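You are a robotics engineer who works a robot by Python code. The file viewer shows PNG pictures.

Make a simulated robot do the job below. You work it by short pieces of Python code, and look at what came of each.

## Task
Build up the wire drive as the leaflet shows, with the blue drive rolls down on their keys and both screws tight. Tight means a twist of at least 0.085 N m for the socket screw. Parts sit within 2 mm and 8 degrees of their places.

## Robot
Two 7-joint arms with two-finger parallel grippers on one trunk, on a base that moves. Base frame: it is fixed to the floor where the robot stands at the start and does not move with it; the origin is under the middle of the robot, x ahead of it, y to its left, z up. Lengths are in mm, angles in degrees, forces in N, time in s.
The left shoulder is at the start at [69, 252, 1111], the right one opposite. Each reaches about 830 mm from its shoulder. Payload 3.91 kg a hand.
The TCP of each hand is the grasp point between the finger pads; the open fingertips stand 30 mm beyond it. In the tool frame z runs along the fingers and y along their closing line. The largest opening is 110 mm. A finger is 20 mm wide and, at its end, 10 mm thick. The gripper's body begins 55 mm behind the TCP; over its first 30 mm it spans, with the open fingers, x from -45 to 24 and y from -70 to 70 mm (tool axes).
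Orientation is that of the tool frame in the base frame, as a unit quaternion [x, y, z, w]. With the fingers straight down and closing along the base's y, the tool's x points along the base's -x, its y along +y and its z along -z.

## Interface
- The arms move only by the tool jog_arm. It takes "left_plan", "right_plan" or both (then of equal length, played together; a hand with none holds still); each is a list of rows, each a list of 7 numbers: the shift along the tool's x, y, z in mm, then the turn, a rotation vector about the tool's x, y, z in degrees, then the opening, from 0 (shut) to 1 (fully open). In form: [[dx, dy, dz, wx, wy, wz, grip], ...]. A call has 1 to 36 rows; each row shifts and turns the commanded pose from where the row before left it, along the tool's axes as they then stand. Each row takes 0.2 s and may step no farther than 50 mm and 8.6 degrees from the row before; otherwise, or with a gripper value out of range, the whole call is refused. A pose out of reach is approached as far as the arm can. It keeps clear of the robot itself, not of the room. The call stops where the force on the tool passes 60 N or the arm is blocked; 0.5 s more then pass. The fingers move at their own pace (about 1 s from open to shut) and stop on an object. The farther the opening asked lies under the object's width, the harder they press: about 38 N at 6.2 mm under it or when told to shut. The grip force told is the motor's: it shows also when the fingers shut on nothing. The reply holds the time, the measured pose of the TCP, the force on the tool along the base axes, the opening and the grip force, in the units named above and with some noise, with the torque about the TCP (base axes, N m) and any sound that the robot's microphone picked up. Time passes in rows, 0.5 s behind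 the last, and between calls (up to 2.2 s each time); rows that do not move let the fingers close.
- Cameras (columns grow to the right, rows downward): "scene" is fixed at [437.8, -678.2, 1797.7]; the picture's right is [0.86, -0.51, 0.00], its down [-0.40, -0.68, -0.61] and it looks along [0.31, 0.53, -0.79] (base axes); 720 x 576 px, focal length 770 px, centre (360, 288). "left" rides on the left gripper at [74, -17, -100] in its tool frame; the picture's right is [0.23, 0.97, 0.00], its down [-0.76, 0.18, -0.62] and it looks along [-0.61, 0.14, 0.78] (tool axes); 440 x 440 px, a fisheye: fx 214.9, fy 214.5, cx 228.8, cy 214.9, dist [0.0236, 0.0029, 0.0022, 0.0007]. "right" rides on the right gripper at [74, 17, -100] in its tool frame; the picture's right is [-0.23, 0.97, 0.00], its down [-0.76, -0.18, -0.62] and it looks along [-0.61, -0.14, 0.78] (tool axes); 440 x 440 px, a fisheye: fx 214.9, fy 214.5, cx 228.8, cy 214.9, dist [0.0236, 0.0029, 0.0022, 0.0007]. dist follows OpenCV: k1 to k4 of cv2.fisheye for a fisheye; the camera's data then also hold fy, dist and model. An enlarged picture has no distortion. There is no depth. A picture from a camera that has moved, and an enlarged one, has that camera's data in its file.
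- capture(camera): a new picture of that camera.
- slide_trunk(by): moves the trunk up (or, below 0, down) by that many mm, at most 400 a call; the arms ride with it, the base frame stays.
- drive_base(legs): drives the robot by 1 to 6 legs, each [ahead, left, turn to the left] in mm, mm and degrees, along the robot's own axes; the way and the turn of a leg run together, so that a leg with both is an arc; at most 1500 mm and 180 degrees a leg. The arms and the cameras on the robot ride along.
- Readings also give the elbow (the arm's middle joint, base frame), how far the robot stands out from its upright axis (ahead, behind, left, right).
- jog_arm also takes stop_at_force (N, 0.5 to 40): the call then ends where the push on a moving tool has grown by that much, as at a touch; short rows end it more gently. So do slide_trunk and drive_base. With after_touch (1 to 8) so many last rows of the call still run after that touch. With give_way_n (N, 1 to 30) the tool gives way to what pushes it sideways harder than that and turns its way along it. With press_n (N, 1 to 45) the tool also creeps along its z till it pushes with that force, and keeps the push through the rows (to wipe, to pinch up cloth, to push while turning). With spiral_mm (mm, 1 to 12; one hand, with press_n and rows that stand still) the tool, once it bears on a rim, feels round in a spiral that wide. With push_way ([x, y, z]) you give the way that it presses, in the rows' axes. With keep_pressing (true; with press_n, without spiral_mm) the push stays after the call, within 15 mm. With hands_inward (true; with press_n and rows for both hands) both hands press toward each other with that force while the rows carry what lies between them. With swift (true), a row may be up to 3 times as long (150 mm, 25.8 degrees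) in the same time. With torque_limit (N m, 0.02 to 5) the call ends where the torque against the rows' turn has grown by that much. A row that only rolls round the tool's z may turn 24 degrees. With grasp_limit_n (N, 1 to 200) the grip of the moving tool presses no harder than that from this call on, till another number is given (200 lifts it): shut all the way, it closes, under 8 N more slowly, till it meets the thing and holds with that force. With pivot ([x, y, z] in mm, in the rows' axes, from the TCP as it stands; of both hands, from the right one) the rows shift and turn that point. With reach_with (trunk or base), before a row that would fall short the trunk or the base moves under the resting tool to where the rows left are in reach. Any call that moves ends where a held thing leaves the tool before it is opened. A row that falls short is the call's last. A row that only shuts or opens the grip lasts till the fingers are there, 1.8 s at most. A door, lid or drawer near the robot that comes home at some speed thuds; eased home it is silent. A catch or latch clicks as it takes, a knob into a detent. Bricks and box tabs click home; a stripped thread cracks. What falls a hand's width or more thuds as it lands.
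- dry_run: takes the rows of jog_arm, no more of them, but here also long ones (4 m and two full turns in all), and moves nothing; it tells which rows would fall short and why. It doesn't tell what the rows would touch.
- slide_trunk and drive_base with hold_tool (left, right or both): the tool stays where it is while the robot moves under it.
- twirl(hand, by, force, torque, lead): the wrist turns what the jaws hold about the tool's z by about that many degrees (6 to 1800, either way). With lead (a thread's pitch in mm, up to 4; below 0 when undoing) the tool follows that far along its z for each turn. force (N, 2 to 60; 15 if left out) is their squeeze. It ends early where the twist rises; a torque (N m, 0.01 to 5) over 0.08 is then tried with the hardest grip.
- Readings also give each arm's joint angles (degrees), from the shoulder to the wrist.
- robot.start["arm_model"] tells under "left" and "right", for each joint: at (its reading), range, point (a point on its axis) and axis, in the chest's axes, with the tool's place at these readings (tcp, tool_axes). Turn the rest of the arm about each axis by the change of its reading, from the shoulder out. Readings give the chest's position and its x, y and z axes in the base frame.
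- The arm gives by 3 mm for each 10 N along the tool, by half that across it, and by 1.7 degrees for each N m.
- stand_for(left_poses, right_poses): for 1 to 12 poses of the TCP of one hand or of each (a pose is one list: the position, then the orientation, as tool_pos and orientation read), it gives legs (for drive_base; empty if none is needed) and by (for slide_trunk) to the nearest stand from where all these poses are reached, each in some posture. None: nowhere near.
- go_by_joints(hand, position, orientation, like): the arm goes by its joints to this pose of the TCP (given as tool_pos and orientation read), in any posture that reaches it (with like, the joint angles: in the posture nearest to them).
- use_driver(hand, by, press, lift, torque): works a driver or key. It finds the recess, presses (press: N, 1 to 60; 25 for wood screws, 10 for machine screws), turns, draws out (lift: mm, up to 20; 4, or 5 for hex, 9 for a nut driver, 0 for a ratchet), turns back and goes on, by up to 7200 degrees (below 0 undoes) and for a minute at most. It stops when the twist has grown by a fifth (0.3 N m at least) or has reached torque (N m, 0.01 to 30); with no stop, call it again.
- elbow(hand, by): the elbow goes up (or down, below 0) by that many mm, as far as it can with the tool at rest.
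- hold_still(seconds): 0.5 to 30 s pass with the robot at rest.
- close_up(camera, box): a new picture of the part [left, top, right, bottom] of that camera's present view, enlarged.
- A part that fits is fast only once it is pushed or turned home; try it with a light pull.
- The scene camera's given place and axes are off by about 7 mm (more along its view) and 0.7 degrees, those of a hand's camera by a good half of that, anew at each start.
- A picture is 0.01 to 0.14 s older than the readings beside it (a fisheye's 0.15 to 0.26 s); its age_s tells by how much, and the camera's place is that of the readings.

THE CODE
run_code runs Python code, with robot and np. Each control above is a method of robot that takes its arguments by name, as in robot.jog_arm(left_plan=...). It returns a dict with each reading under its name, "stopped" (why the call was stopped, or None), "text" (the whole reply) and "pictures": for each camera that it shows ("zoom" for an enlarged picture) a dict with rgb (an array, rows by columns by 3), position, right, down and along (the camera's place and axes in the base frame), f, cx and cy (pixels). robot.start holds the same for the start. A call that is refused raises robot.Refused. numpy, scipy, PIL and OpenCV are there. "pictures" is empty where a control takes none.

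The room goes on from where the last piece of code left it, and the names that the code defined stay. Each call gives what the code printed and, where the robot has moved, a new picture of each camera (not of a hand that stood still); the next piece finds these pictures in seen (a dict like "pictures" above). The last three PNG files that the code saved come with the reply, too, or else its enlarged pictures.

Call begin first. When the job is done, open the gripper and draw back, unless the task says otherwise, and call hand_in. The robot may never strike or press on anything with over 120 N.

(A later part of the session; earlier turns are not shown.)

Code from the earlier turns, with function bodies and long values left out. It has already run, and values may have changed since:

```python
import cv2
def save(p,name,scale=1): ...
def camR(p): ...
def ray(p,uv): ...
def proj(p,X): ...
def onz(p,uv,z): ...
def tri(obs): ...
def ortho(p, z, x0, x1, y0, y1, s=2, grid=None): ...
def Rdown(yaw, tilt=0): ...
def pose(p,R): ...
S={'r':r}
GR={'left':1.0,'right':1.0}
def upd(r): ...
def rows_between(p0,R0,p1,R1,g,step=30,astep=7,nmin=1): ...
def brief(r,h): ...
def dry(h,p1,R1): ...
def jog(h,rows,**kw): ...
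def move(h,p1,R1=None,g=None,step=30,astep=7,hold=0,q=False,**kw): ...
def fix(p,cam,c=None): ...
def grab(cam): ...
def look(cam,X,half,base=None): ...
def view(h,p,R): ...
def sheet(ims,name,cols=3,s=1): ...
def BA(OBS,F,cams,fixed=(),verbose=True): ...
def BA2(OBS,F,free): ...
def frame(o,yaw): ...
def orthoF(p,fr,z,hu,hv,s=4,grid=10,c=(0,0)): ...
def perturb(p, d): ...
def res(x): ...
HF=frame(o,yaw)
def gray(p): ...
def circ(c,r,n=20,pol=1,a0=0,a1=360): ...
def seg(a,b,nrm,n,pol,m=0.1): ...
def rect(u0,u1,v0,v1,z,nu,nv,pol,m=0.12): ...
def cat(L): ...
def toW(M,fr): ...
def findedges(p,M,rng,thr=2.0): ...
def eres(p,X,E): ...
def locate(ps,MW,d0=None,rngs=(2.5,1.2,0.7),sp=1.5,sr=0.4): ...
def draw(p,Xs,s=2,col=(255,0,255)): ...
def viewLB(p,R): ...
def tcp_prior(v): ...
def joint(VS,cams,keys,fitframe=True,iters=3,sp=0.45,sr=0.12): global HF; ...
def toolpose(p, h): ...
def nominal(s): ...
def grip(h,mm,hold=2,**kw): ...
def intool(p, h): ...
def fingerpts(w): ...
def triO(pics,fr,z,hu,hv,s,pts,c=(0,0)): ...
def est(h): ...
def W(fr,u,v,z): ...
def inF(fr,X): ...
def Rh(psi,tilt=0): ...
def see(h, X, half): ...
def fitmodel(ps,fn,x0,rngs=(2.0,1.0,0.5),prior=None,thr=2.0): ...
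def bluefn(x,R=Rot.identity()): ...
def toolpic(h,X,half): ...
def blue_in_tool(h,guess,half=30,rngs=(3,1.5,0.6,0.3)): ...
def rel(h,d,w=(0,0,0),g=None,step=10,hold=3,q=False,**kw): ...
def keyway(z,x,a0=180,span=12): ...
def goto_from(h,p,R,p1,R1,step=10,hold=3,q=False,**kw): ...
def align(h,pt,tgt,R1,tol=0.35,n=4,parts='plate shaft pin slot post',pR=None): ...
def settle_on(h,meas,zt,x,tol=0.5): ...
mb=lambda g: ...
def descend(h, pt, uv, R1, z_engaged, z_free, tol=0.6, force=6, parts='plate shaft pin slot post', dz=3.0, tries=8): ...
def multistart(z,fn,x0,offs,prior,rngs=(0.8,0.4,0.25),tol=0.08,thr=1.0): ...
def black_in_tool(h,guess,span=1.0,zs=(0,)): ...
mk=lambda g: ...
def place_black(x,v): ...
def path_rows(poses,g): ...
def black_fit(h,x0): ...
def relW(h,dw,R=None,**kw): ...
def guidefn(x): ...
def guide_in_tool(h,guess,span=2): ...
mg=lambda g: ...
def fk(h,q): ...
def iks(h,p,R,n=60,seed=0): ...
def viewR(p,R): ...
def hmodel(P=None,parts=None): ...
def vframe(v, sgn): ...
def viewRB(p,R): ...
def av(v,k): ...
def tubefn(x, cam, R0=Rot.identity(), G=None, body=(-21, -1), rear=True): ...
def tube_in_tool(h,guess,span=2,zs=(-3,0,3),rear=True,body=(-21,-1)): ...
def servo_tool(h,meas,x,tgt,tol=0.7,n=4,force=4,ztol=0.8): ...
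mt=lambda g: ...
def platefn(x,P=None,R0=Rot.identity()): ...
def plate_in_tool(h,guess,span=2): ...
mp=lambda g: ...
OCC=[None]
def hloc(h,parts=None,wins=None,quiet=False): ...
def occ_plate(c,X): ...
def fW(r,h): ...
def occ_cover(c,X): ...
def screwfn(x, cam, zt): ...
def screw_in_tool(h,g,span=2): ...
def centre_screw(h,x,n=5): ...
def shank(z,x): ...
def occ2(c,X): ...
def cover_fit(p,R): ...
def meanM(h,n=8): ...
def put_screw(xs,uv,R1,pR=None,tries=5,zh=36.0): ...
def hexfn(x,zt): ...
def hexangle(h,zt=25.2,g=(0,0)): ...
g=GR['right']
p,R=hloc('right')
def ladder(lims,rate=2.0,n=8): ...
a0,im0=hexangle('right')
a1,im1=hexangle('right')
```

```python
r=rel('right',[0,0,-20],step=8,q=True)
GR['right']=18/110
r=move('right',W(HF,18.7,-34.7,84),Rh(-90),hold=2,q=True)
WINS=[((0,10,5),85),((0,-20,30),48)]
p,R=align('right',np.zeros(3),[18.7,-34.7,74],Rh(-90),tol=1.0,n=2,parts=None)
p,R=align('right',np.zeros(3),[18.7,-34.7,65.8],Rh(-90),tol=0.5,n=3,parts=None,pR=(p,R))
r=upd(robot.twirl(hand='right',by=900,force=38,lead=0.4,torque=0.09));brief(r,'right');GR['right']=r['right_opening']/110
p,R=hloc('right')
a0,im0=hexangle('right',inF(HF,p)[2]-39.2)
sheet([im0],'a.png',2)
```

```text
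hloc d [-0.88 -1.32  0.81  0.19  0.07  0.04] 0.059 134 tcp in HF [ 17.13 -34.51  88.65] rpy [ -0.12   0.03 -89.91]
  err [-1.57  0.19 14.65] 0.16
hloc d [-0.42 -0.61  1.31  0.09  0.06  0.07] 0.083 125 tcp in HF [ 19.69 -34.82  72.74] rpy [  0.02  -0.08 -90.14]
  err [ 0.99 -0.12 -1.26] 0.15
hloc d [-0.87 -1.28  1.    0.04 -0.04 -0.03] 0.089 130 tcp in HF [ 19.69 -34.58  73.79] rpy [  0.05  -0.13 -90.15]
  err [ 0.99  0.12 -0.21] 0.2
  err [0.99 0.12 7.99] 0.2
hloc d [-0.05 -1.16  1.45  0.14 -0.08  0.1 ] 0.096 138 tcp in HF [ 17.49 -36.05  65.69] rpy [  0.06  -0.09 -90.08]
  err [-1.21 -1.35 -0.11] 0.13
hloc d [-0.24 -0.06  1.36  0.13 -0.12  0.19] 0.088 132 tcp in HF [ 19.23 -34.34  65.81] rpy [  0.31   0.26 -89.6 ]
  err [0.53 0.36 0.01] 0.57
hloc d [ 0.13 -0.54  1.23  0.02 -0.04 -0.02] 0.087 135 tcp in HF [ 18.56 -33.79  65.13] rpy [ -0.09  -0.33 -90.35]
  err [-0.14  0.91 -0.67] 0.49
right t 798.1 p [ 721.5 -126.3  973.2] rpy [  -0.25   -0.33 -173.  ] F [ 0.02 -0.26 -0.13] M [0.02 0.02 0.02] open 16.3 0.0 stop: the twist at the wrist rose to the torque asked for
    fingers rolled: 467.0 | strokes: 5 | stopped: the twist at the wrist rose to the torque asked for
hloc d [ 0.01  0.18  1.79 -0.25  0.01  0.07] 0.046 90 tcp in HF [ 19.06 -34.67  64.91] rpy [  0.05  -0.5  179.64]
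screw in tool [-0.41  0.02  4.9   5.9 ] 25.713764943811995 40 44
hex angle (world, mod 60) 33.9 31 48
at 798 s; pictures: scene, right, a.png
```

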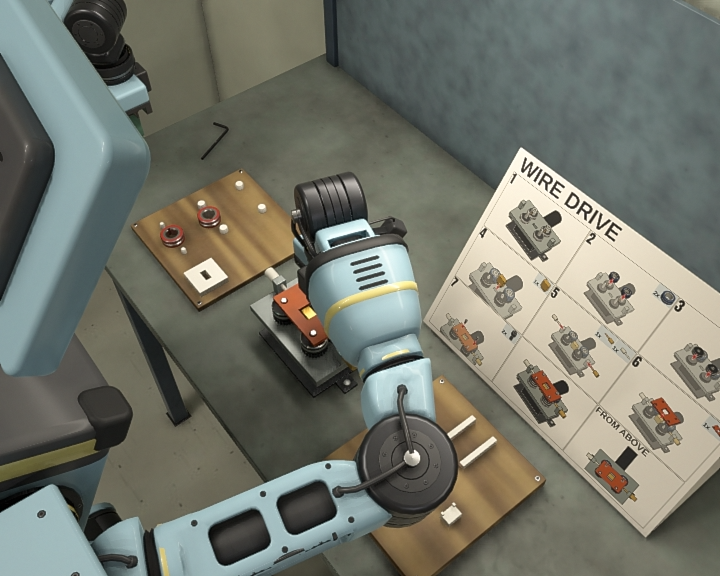

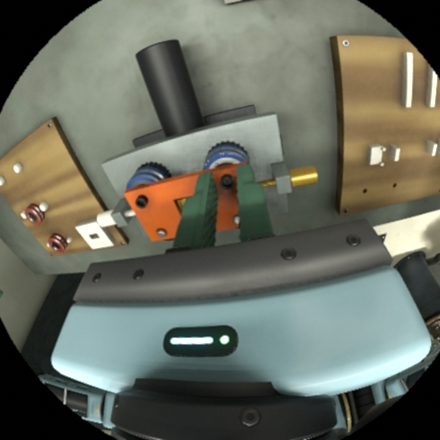

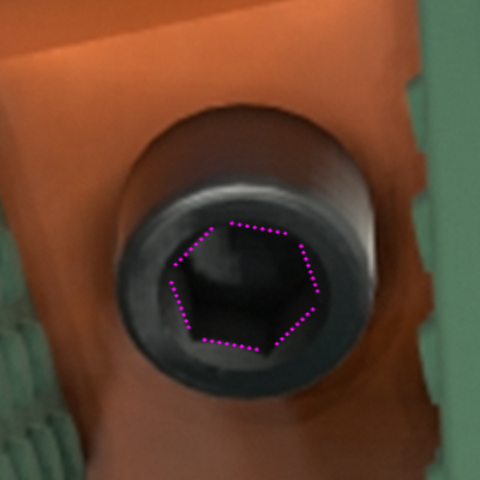

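```python
r=grip('right',0,3)
ladder((0.085,0.095,0.11),n=10)
r=grip('right',17,2)
a1,im1=hexangle('right',25.7)
r=rel('right',[0,0,-45],step=10,q=True)
r=move('right',[660,-330,1030],Rh(-90))
GR['left']=40/110
KV=[]
KF=frame([750,385,0],7.55)
for p,psi in (([740,370,975],0),([740,390,950],-70),([740,370,950],70)):
    d=dry('left',p,Rh(psi))
    if 'every row' not in d: print(d);continue
    r=move('left',p,Rh(psi),hold=3);KV.append(see('left',[750,385,852],62))
sheet([orthoF(z,KF,854,60,60,5,10) for z in KV],'a.png',3)
```

```text
right t 799.3 p [ 721.5 -126.3  973.2] rpy [  -0.14   -0.34 -172.89] F [ 0.22  0.27 -0.18] M [-0.05 -0.03  0.02] open 8.3 37.9 stop: None
    right joints allow a turn about the tool's z of: [100.0, -240.0]
0.085 reached stopped in row 2 ( [0.7, 0.2, 0.2] 8.3 []
0.095 reached stopped in row 3 ( [1.2, -0.8, 0.2] 8.3 []
0.11 reached stopped in row 9 ( [0.5, 0.1, 0.6] 8.7 []
right t 808.0 p [ 721.1 -126.3  973.2] rpy [ -0.42  -0.49 171.51] F [ 0.17 -0.05  0.18] M [ 0.03 -0.01  0.  ] open 17.4 0.1 stop: None
    right joints allow a turn about the tool's z of: [80.0, -260.0]
screw in tool [-0.   -0.    4.89  5.88] 25.7 39 44
hex angle (world, mod 60) 27.9 33 48
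right t 813.5 p [ 660.  -330.4 1033. ] rpy [ -0.01  -0.16 -82.38] F [0.7 0.7 0.1] M [-0.01  0.02  0.02] open 17.4 0.1 stop: None
    right joints allow a turn about the tool's z of: [200.0, -150.0]
left t 815.4 p [738.9 368.8 972.1] rpy [0.01 0.11 7.34] F [0.32 0.18 0.02] M [0.02 0.01 0.  ] open 40.0 0.0 stop: None
    left joints allow a turn about the tool's z of: [190.0, -150.0]
left t 818.0 p [740.7 391.7 953.1] rpy [  0.26   0.02 -62.36] F [0.38 0.04 0.32] M [0.01 0.02 0.  ] open 40.0 0.0 stop: None
    left joints allow a turn about the tool's z of: [110.0, -220.0]
left t 822.7 p [739.9 371.9 950. ] rpy [ 0.23  0.11 77.66] F [-0.4   0.14  0.08] M [-0.01  0.04 -0.02] open 40.0 0.1 stop: None
    left joints allow a turn about the tool's z of: [260.0, -80.0]
at 823 s; pictures: scene, right, left, a.png
```

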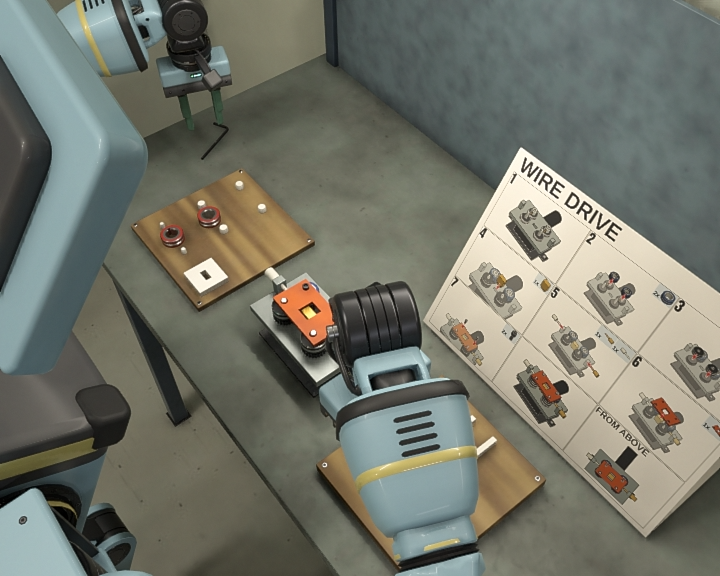

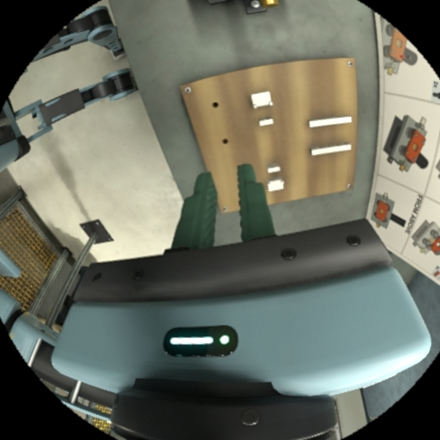

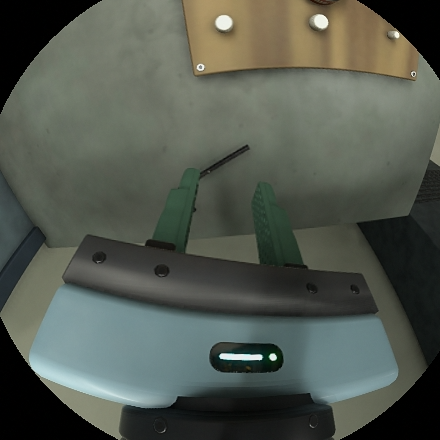

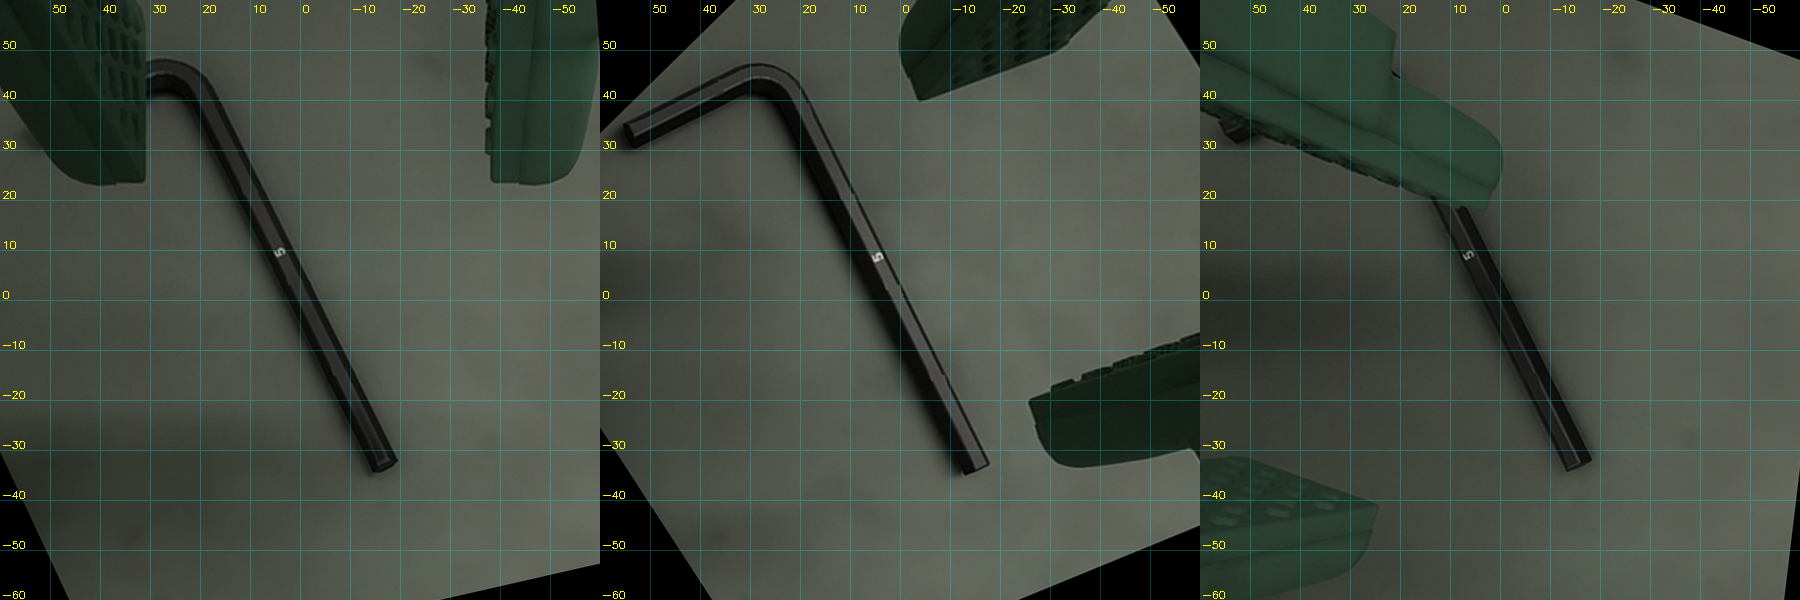

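```python
def onto_screw(v,psi=-40,z=65.0):
    global WINS
    WINS=[((0,25,5),85),((0,52,25),48)] if v>0 else [((0,10,5),85),((0,-20,30),48)]
    GR['right']=18/110
    move('right',W(HF,18.7,v,100),Rh(psi),q=True)
    move('right',W(HF,18.7,v,78),Rh(psi),hold=3,step=10,q=True)
    p,R=align('right',np.zeros(3),[18.7,v,73],Rh(psi),tol=1.2,n=2,parts=None)
    return align('right',np.zeros(3),[18.7,v,z],Rh(psi),tol=0.55,n=4,parts=None,pR=(p,R))
p,R=onto_screw(34.7,-70)
a0,im0=hexangle('right',inF(HF,p)[2]-39.2)
r=grip('right',0,3)
for lim,rate,n in ((0.11,2,20),(0.125,5,12)):
    r=jog('right',[[0,0,0,0,0,0,0]]*5)
    r=jog('right',[[0,0,0,0,0,rate,0]]*n,torque_limit=lim);print(lim,rate,r['stopped'],r['right_force'],r['right_opening'],[l for l in r['text'].split('\n') if 'heard' in l])
r=grip('right',17,2)
a1,im1=hexangle('right',inF(HF,p)[2]-39.2)
sheet([im0,im1],'a.png',2)
```

```text
hloc d [-1.67 -1.65  0.79  0.02 -0.41 -0.03] 0.084 114 tcp in HF [18.29 33.64 79.24] rpy [  0.58  -0.35 -70.08]
  err [-0.41 -1.06  6.24] 0.68
hloc d [-2.2  -1.36  0.7   0.18 -0.46  0.08] 0.052 108 tcp in HF [17.9  34.23 73.54] rpy [ -0.08  -0.11 -70.01]
  err [-0.8  -0.47  0.54] 0.14
  err [-0.8  -0.47  8.54] 0.14
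hloc d [-1.16 -0.94 -0.24 -0.03 -0.33  0.04] 0.078 115 tcp in HF [19.35 35.21 63.91] rpy [ -0.2   -0.21 -70.03]
  err [ 0.65  0.51 -1.09] 0.29
hloc d [-1.88 -1.15  0.79 -0.01 -0.44 -0.  ] 0.074 106 tcp in HF [18.86 34.19 65.69] rpy [  0.02   0.47 -70.05]
  err [ 0.16 -0.51  0.69] 0.47
screw in tool [ 0.19 -0.28  4.88  5.91] 26.48757912687806 42 44
hex angle (world, mod 60) 20.8 26 48
right t 830.2 p [712.6 -57.7 975.5] rpy [ -0.51   0.63 -62.42] F [-0.85 -0.21  0.32] M [0.02 0.05 0.06] open 7.7 38.2 stop: None
    right joints allow a turn about the tool's z of: [210.0, -130.0]
0.11 2 stopped in row 3 (right hand): the torque grew by the amount asked; the commanded pose is now the measured one [0.9, -1.0, 0.3] 7.7 []
0.125 5 stopped in row 6 (right hand): the torque grew by the amount asked; the commanded pose is now the measured one [0.6, -1.0, 0.0] 7.7 []
right t 836.4 p [710.9 -57.6 973.7] rpy [ -0.07   0.25 -82.62] F [-0.09  0.21  0.29] M [ 0.    0.   -0.03] open 16.6 0.0 stop: None
    right joints allow a turn about the tool's z of: [190.0, -150.0]
screw in tool [0.36 0.2  4.87 5.89] 26.48757912687806 40 44
hex angle (world, mod 60) 0.5 30 48
at 836 s; pictures: scene, right, a.png
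```

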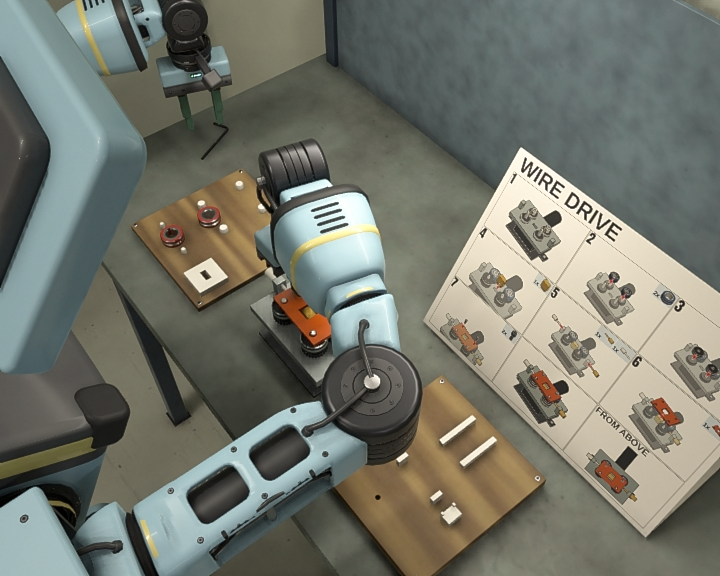

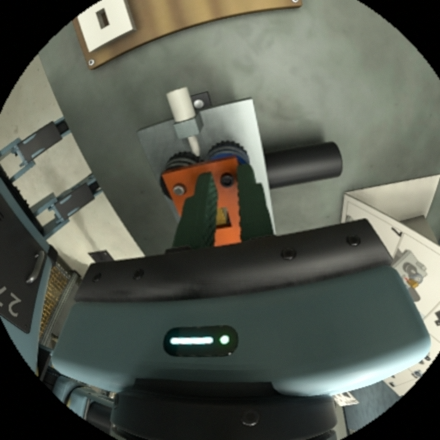

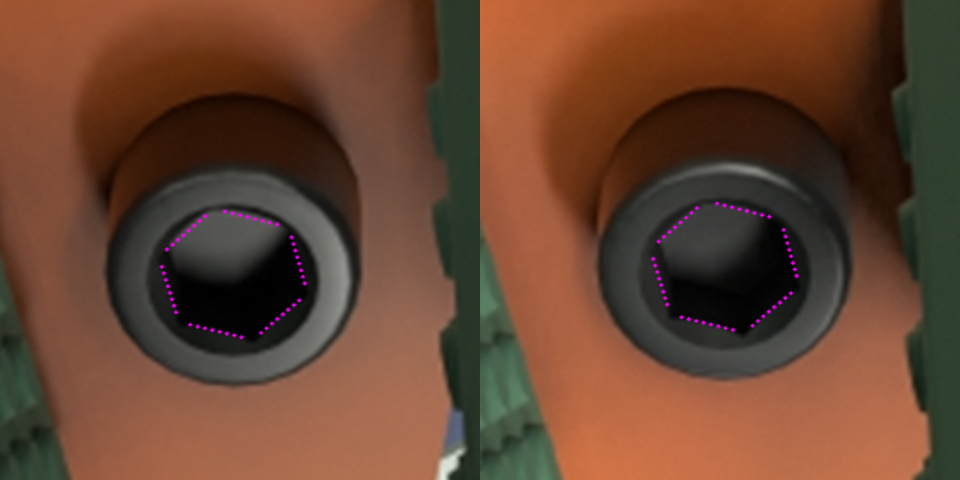

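```python
def stroke(lim,rate,n):
    r=jog('right',[[0,0,0,0,0,0,0]]*5);y0=est('right')[1]
    r=jog('right',[[0,0,0,0,0,rate,0]]*n,torque_limit=lim)
    print(lim,rate,'reached' if r['stopped'] else 'NOT reached','rolled',round(np.degrees((y0.inv()*est('right')[1]).as_rotvec()[2]),1),r['right_force'],r['right_opening'],[l for l in r['text'].split('\n') if 'heard' in l]);return r
r=grip('right',0,3)
stroke(0.11,1,10)
r=grip('right',17,2)
p,R=hloc('right');a2,im2=hexangle('right',inF(HF,p)[2]-39.2)
r=rel('right',[0,0,-25],step=8,q=True)
p,R=onto_screw(-34.7,-70,65.7)
a0,im0=hexangle('right',inF(HF,p)[2]-39.2)
r=grip('right',0,3)
stroke(0.11,2,15);stroke(0.125,4,10)
r=grip('right',17,2)
p,R=hloc('right');a1,im1=hexangle('right',inF(HF,p)[2]-39.2)
sheet([im2,im0,im1],'a.png',3)
```

```text
right t 837.6 p [711.  -57.6 973.9] rpy [  0.02   0.32 -82.62] F [0.22 0.06 0.34] M [ 0.03 -0.03  0.  ] open 7.8 38.1 stop: None
    right joints allow a turn about the tool's z of: [190.0, -150.0]
0.11 1 reached rolled 1.2 [0.5, 0.1, 0.5] 7.8 []
right t 840.7 p [710.9 -57.6 973.8] rpy [  0.11   0.56 -83.84] F [ 0.09 -0.01  0.04] M [-0.05 -0.01  0.  ] open 16.3 0.0 stop: None
    right joints allow a turn about the tool's z of: [180.0, -150.0]
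hloc d [ 0.26 -1.56  1.68  0.29 -0.07  0.04] 0.064 109 tcp in HF [18.51 34.05 66.51] rpy [  0.07   0.64 -91.4 ]
screw in tool [-0.07  0.07  4.89  5.91] 27.306400455453897 41 44
hex angle (world, mod 60) 59.8 29 48
hloc d [-2.09 -0.27  0.76  0.04 -0.54 -0.08] 0.08 144 tcp in HF [ 17.02 -35.    78.61] rpy [  0.4    0.   -70.15]
  err [-1.68 -0.3   5.61] 0.43
hloc d [-1.71 -1.01 -0.29  0.15 -0.47 -0.1 ] 0.066 136 tcp in HF [ 17.78 -34.25  72.9 ] rpy [  0.42   0.02 -70.17]
  err [-0.92  0.45 -0.1 ] 0.45
  err [-0.92  0.45  7.2 ] 0.45
hloc d [ 0.   -0.65  0.09  0.09 -0.4  -0.17] 0.082 134 tcp in HF [ 19.41 -34.13  65.81] rpy [ -0.02  -0.15 -70.14]
  err [0.71 0.57 0.11] 0.2
hloc d [-0.88 -0.76  0.37  0.01 -0.38 -0.04] 0.09 134 tcp in HF [ 18.16 -34.14  65.91] rpy [ -0.09  -0.18 -69.63]
  err [-0.54  0.56  0.21] 0.42
hloc d [-1.01 -1.17  0.7   0.13 -0.31 -0.09] 0.079 131 tcp in HF [ 18.99 -35.11  65.9 ] rpy [ -0.27   0.33 -70.17]
  err [ 0.29 -0.41  0.2 ] 0.46
screw in tool [ 0.13 -0.4   4.89  5.92] 26.698034146382426 42 44
hex angle (world, mod 60) 26.4 29 48
right t 849.7 p [ 721.1 -126.8  975.3] rpy [ -0.75   0.35 -62.36] F [-1.05 -0.5   0.27] M [-0.04 -0.01  0.06] open 7.9 37.7 stop: None
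    right joints allow a turn about the tool's z of: [210.0, -130.0]
0.11 2 NOT reached rolled 29.8 [-1.5, -1.3, 2.6] 8.0 []
0.125 4 reached rolled 5.8 [-0.4, 0.0, 0.6] 7.9 []
right t 860.0 p [ 721.5 -127.5  974.9] rpy [ -0.3   -0.35 -98.19] F [0.07 0.11 0.13] M [0.01 0.   0.  ] open 16.8 0.1 stop: None
    right joints allow a turn about the tool's z of: [170.0, -170.0]
hloc d [-0.12 -0.6   0.9   0.19  0.06  0.01] 0.085 102 tcp in HF [ 18.72 -35.22  65.97] rpy [  -0.43   -0.13 -105.75]
screw in tool [0.23 0.16 4.87 5.89] 26.771782817368873 39 44
hex angle (world, mod 60) 46.4 40 48
at 860 s; pictures: scene, right, a.png
```

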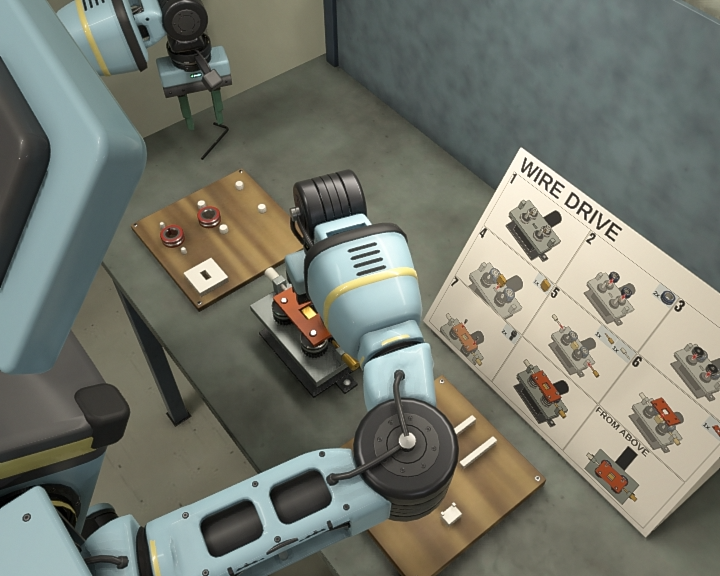

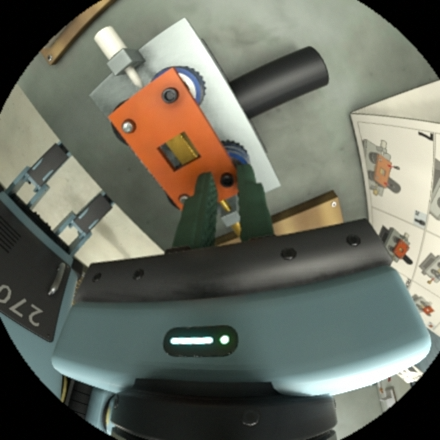

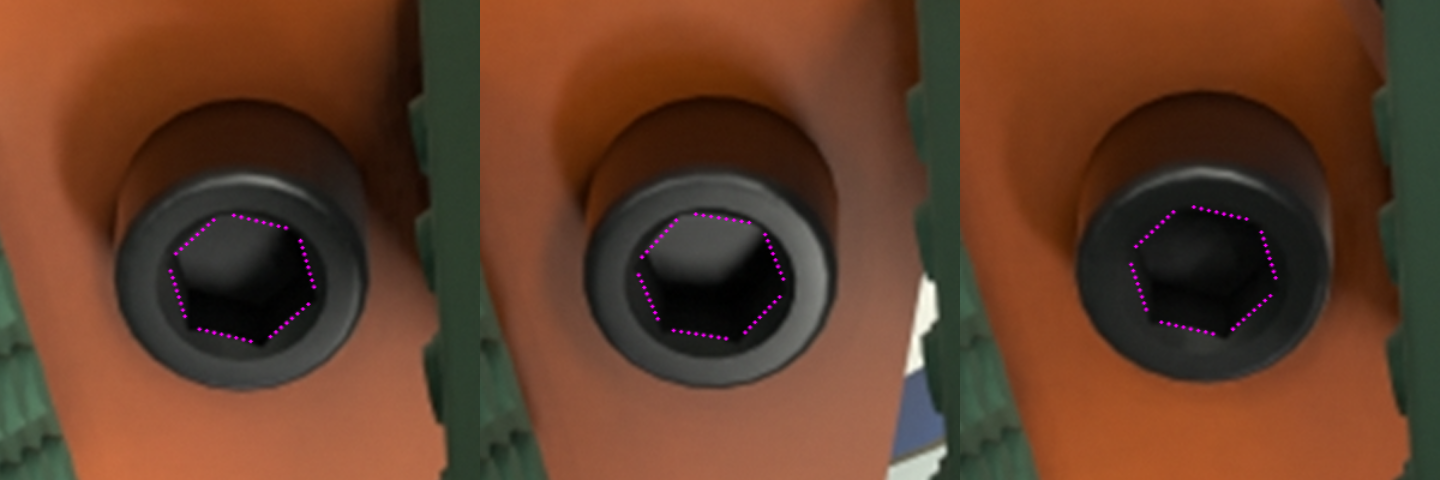

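```python
r=grip('right',0,3);print(meanM('right',10))
stroke(0.09,1,5);print(meanM('right',10))
stroke(0.11,1,5)
r=grip('right',17,2)
p,R=hloc('right');a2,im2=hexangle('right',inF(HF,p)[2]-39.2)
sheet([im1,im2],'a.png',3)
```

```text
right t 861.1 p [ 721.4 -127.6  974.9] rpy [ -0.31  -0.18 -98.11] F [ 0.08 -0.08 -0.08] M [-0.04 -0.05  0.05] open 7.5 38.2 stop: None
    right joints allow a turn about the tool's z of: [170.0, -170.0]
[0.003, -0.012, 0.048, -0.169, -0.207, 0.039]
0.09 1 reached rolled 1.3 [-0.2, -0.1, -0.2] 7.5 []
[-0.003, -0.017, 0.069, 0.155, -0.04, -0.009]
0.11 1 reached rolled 1.3 [-0.2, -0.7, 0.2] 7.5 []
right t 876.5 p [ 721.4 -127.5  974.9] rpy [  -0.13   -0.34 -100.55] F [0.1  0.32 0.02] M [ 0.01 -0.03 -0.02] open 16.8 0.1 stop: None
    right joints allow a turn about the tool's z of: [170.0, -170.0]
hloc d [-0.94 -0.52  0.75  0.03 -0.02  0.06] 0.062 95 tcp in HF [ 18.66 -34.97  66.4 ] rpy [  -0.16   -0.27 -108.17]
screw in tool [-0.05  0.06  4.88  5.89] 27.202326047543167 42 44
hex angle (world, mod 60) 44.6 40 48
at 877 s; pictures: scene, a.png
```

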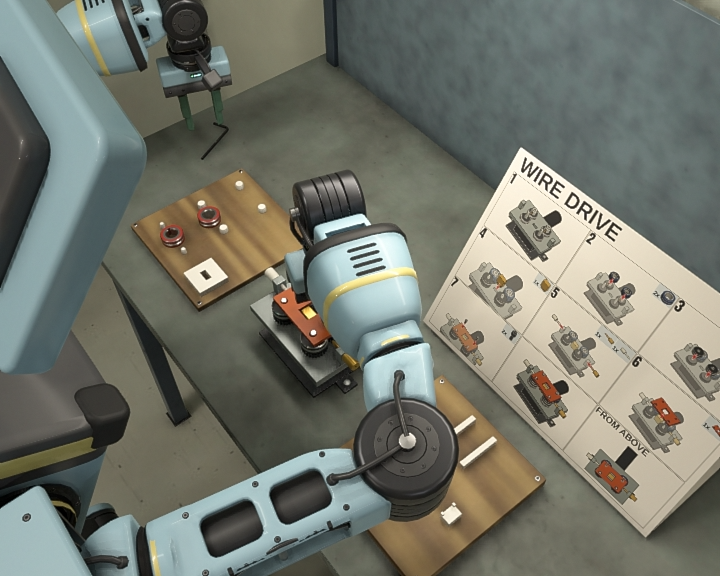

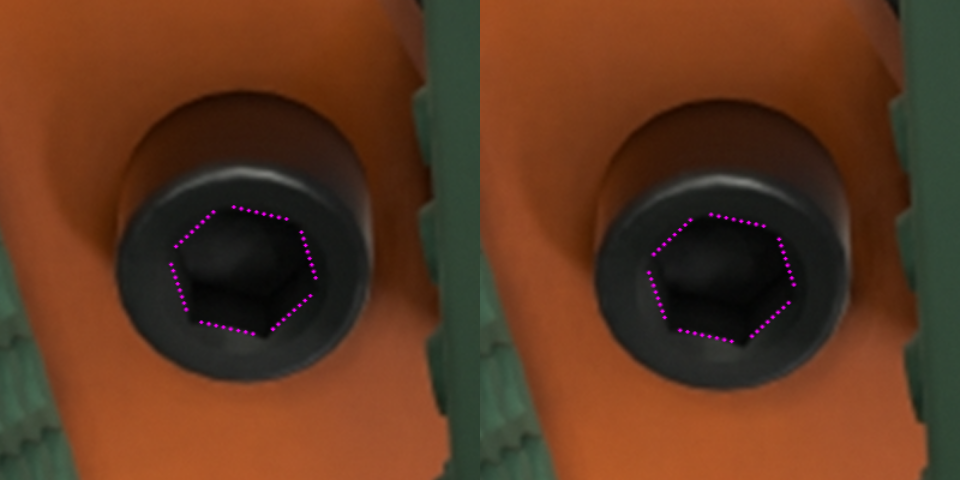

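```python
r=rel('right',[0,0,-25],step=8,q=True)
p,R=onto_screw(34.7,-90,65.8)
a0,im0=hexangle('right',inF(HF,p)[2]-39.2)
r=grip('right',0,3)
for i in range(3):
    b=meanM('right',14)[2];lim=max(0.03,0.135-b);print('baseline',b,'limit',round(lim,3))
    y0=est('right')[1]
    r=jog('right',[[0,0,0,0,0,1.0,0]]*20,torque_limit=float(lim));ro=np.degrees((y0.inv()*est('right')[1]).as_rotvec()[2])
    print(r['stopped'],'rolled',round(ro,1),r['right_force'],r['right_opening'],[l for l in r['text'].split('\n') if 'heard' in l])
    if r['stopped'] and ro<3:break
r=grip('right',17,2)
p,R=hloc('right');a1,im1=hexangle('right',inF(HF,p)[2]-39.2)
sheet([im0,im1],'a.png',3)
```

```text
hloc d [ 0.42 -0.97  0.86  0.18  0.05  0.07] 0.072 110 tcp in HF [19.53 31.07 79.22] rpy [ -0.12   0.41 -89.83]
  err [ 0.83 -3.63  6.22] 0.46
hloc d [-0.36 -1.73  1.14  0.12 -0.04  0.04] 0.056 111 tcp in HF [18.96 34.6  74.27] rpy [  0.13  -0.33 -90.3 ]
  err [ 0.26 -0.1   1.27] 0.46
hloc d [-0.74 -2.24  1.74  0.28 -0.02  0.04] 0.061 105 tcp in HF [17.96 35.34 72.55] rpy [  0.1    0.4  -89.84]
  err [-0.74  0.64 -0.45] 0.44
  err [-0.74  0.64  6.75] 0.44
hloc d [-0.47 -0.87  1.29  0.12  0.04  0.  ] 0.06 105 tcp in HF [17.81 34.56 65.78] rpy [ -0.17   0.01 -89.82]
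  err [-0.89 -0.14 -0.02] 0.25
hloc d [-0.45 -2.13  0.51  0.19 -0.    0.06] 0.079 99 tcp in HF [19.85 35.01 65.6 ] rpy [  0.19  -0.28 -90.3 ]
  err [ 1.15  0.31 -0.2 ] 0.45
hloc d [-0.06 -1.73  1.25  0.23 -0.05 -0.04] 0.061 104 tcp in HF [18.28 34.25 65.7 ] rpy [ -0.22   0.1  -89.84]
  err [-0.42 -0.45 -0.1 ] 0.3
hloc d [ 0.12 -1.56  0.97  0.19 -0.03 -0.08] 0.074 110 tcp in HF [18.93 35.04 65.6 ] rpy [ -0.26   0.04 -89.84]
  err [ 0.23  0.34 -0.2 ] 0.31
screw in tool [-0.68 -0.2   4.89  5.9 ] 26.395631503267325 43 44
hex angle (world, mod 60) 59.7 31 48
right t 887.3 p [711.2 -56.6 975. ] rpy [  0.13  -0.5  -82.14] F [-0.47 -0.23  0.69] M [0.   0.   0.02] open 7.7 37.7 stop: None
    right joints allow a turn about the tool's z of: [190.0, -150.0]
baseline 0.01 limit 0.125
stopped in row 5 (right hand): the torque grew by the amount asked; the commanded pose is now the measured one rolled 3.4 [0.6, 0.4, -0.5] 7.7 []
baseline 0.031 limit 0.104
stopped in row 3 (right hand): the torque grew by the amount asked; the commanded pose is now the measured one rolled 1.2 [1.5, -0.1, -0.2] 7.7 []
right t 905.4 p [711.6 -57.1 975.7] rpy [  0.14  -0.65 -86.92] F [-0.12  0.04  0.05] M [-0.01 -0.02  0.02] open 16.9 0.0 stop: None
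    right joints allow a turn about the tool's z of: [180.0, -160.0]
hloc d [-0.43 -1.75  0.69  0.22 -0.02  0.05] 0.093 110 tcp in HF [18.49 35.27 66.25] rpy [  0.22  -0.41 -94.39]
screw in tool [-0.59  0.11  4.91  5.9 ] 27.045143534573114 40 44
hex angle (world, mod 60) 56.8 30 48
at 905 s; pictures: scene, right, a.png
```

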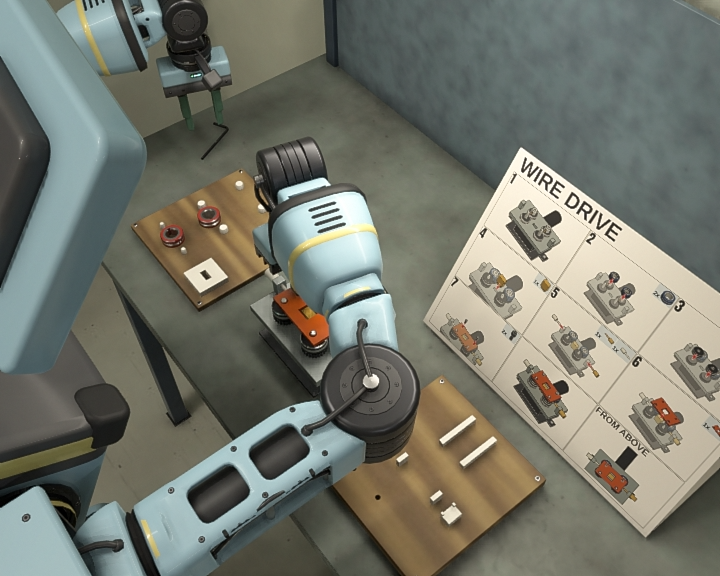

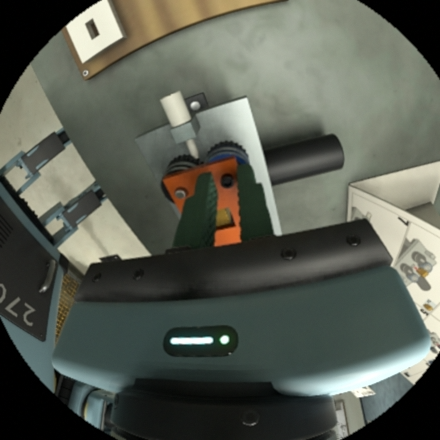

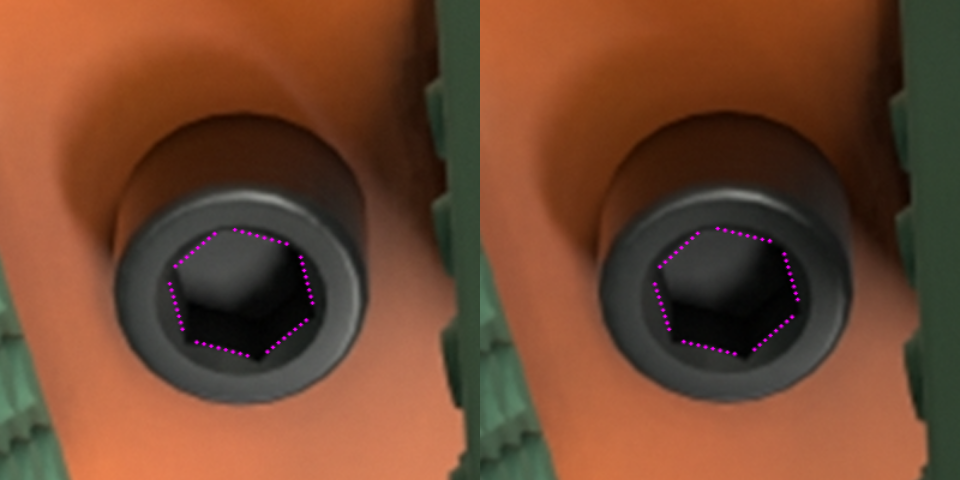

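```python
r=rel('right',[0,0,-35],step=8,q=True)
r=grip('right',110,2)
r=move('right',W(HF,35,0,105),Rh(0),hold=3)
OCC[0]=occ_cover;WINS=[((0,0,5),118),((0,45,22),48),((0,-45,22),48)]
p,R=hloc('right');ps=S['ps']
x,m,n=fitmodel(ps,lambda x:platefn(x,None,HF[1]),[*W(HF,0,0,33),0,0,0],(1.5,.8,.4),prior=[30,30,30,2,2,2]);print('cover',inF(HF,x[:3]),x[3:],m,n)
ov=orthoF(ps[0],HF,18,55,115,4)
r=move('right',W(HF,-60,0,95),Rh(0,-45),hold=3)
side=look('right',W(HF,0,0,18),100)
r=move('right',[700,-400,1120],Rh(-10,-45),hold=3)
lf=look('right',[1010,-400,1010],260)
sheet([ov,side],'a.png',2,1.4);sheet([lf],'b.png',1,2)
```

```text
right t 908.6 p [ 711.   -55.4 1011.7] rpy [  0.14  -0.65 -86.92] F [ 0.06 -0.04 -0.15] M [ 0.    0.01 -0.01] open 109.6 0.0 stop: None
    right joints allow a turn about the tool's z of: [180.0, -160.0]
right t 912.1 p [ 731.9  -92.3 1014.4] rpy [-0.14 -0.34  7.57] F [-0.13  0.26  0.06] M [-0.03 -0.01 -0.01] open 109.6 0.0 stop: None
    right joints allow a turn about the tool's z of: [280.0, -60.0]
hloc d [-0.51 -1.06 -0.11  0.06 -0.3   0.14] 0.091 240 tcp in HF [ 34.82  -1.92 103.91] rpy [-0.15 -0.48  0.18]
cover [-0.11 -0.48 33.06] [ 0.53 -0.05 -0.89] 0.117 286
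right t 914.4 p [ 638.2 -100.8 1005.9] rpy [  0.62 -44.67   6.94] F [-0.17 -0.19 -0.18] M [0.   0.02 0.04] open 109.6 0.0 stop: None
    right joints allow a turn about the tool's z of: [250.0, -120.0]
right t 917.3 p [ 701.4 -399.1 1120.8] rpy [ -0.38 -45.18  -2.08] F [ 0.14 -0.42  0.65] M [-0.02  0.02  0.02] open 109.6 0.1 stop: None
    right joints allow a turn about the tool's z of: [280.0, -60.0]
at 917 s; pictures: scene, right, b.png
```

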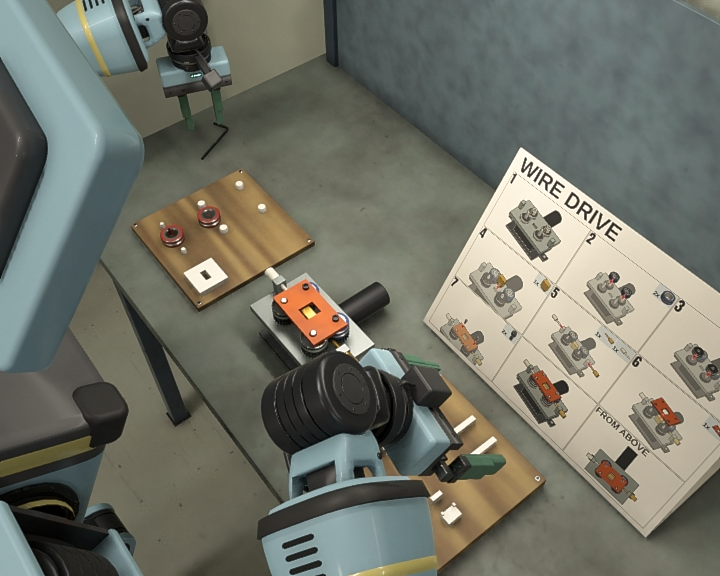

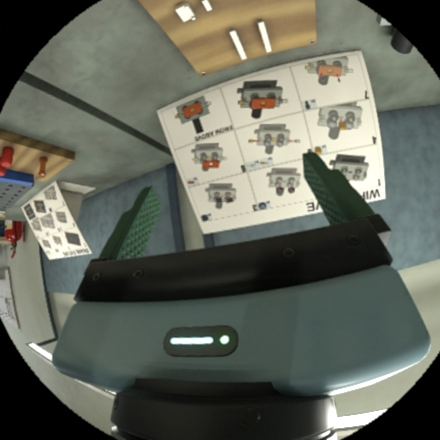

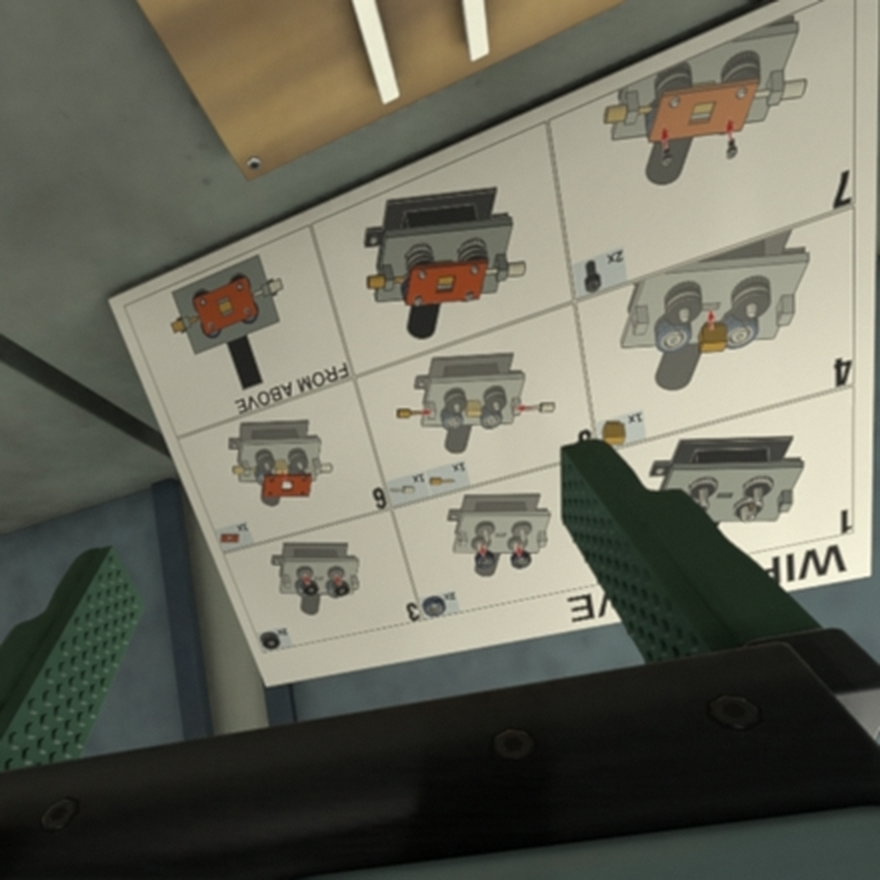

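```python
r=move('right',[590,-480,1040],Rh(-10),hold=2)
GR['left']=1.0
p,R=est('left');move('left',[p[0],p[1],1030],R,q=True)
r=move('left',[600,300,1040],Rh(0),hold=2)
r=upd(robot.hold_still(seconds=2))
sheet([ov,np.rot90(side['rgb'],2)],'c.png',2,1.3)
sheet([look('scene',W(HF,0,0,10),105)],'d.png',1,1.5)
```

```text
right t 919.4 p [ 588.9 -479.5 1039.7] rpy [ 0.12 -0.11 -2.29] F [-0.45 -0.21  0.05] M [-0.02  0.    0.  ] open 109.6 0.1 stop: None
    right joints allow a turn about the tool's z of: [290.0, -40.0]
left t 923.2 p [ 597.6  301.6 1040.5] rpy [-0.11  0.01  7.68] F [-0.54 -0.2   0.33] M [-0.03 -0.02 -0.01] open 110.1 0.1 stop: None
    left joints allow a turn about the tool's z of: [210.0, -130.0]
at 925 s; pictures: scene, right, left, d.png
```

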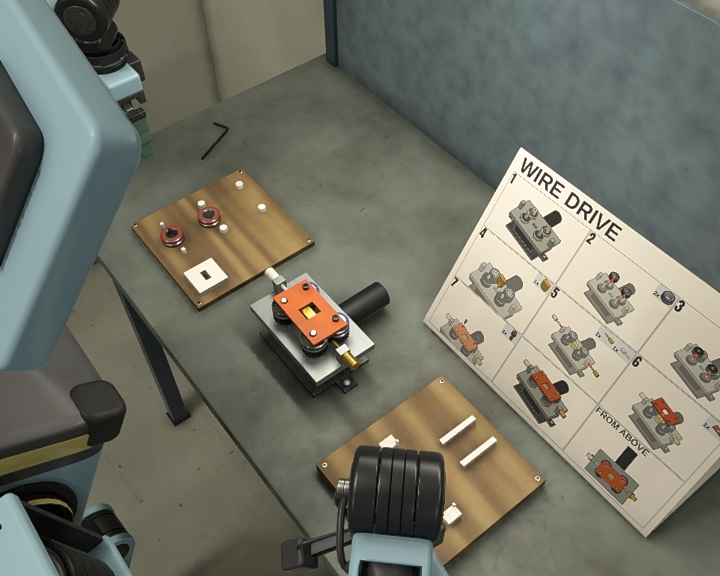

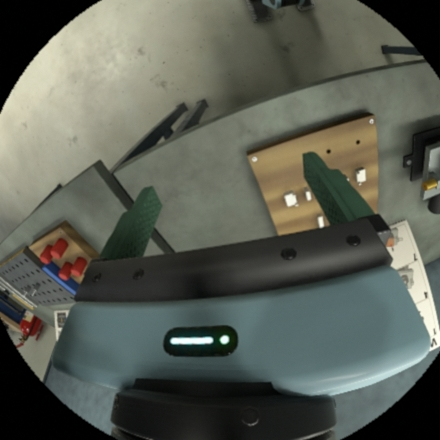

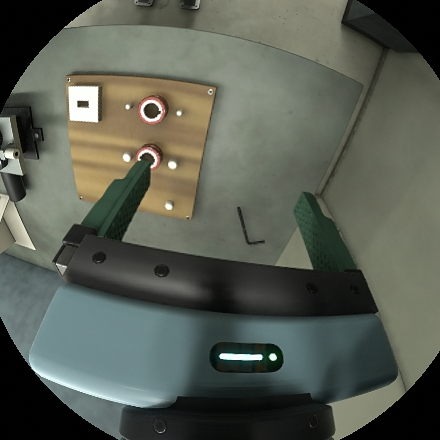

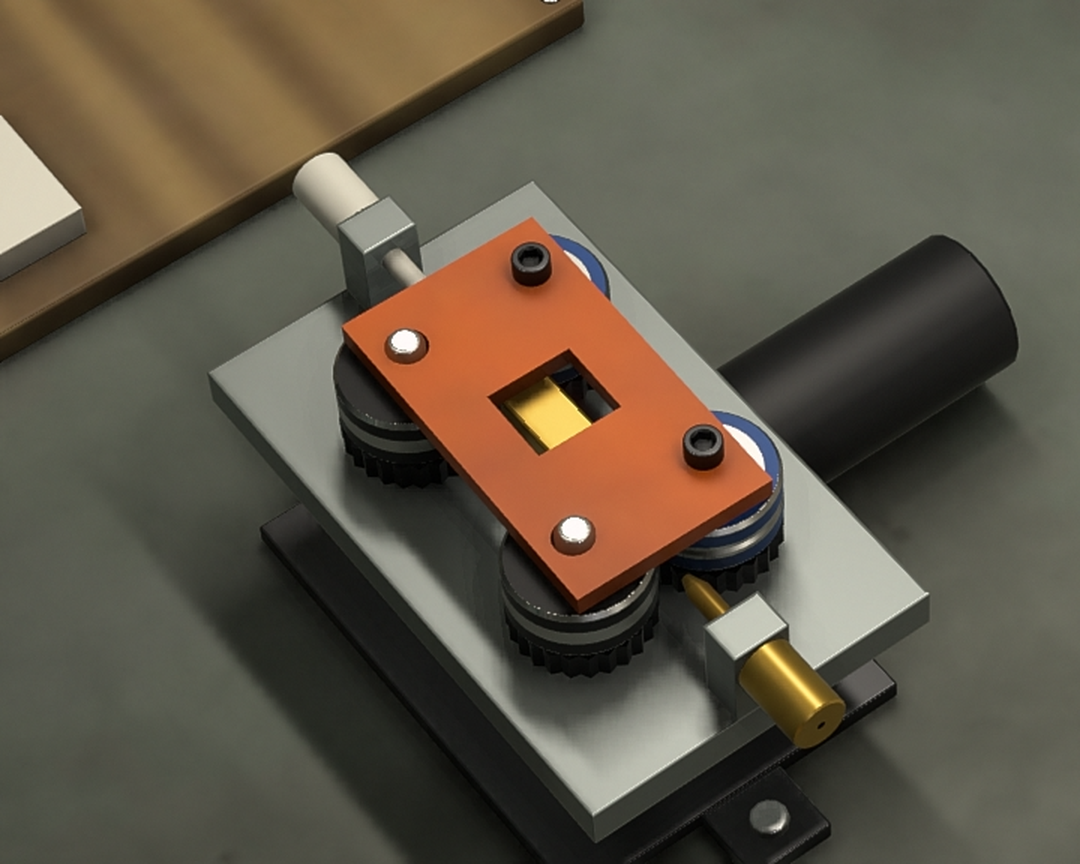

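Request:
hand_in()

```text
Handed in.
```

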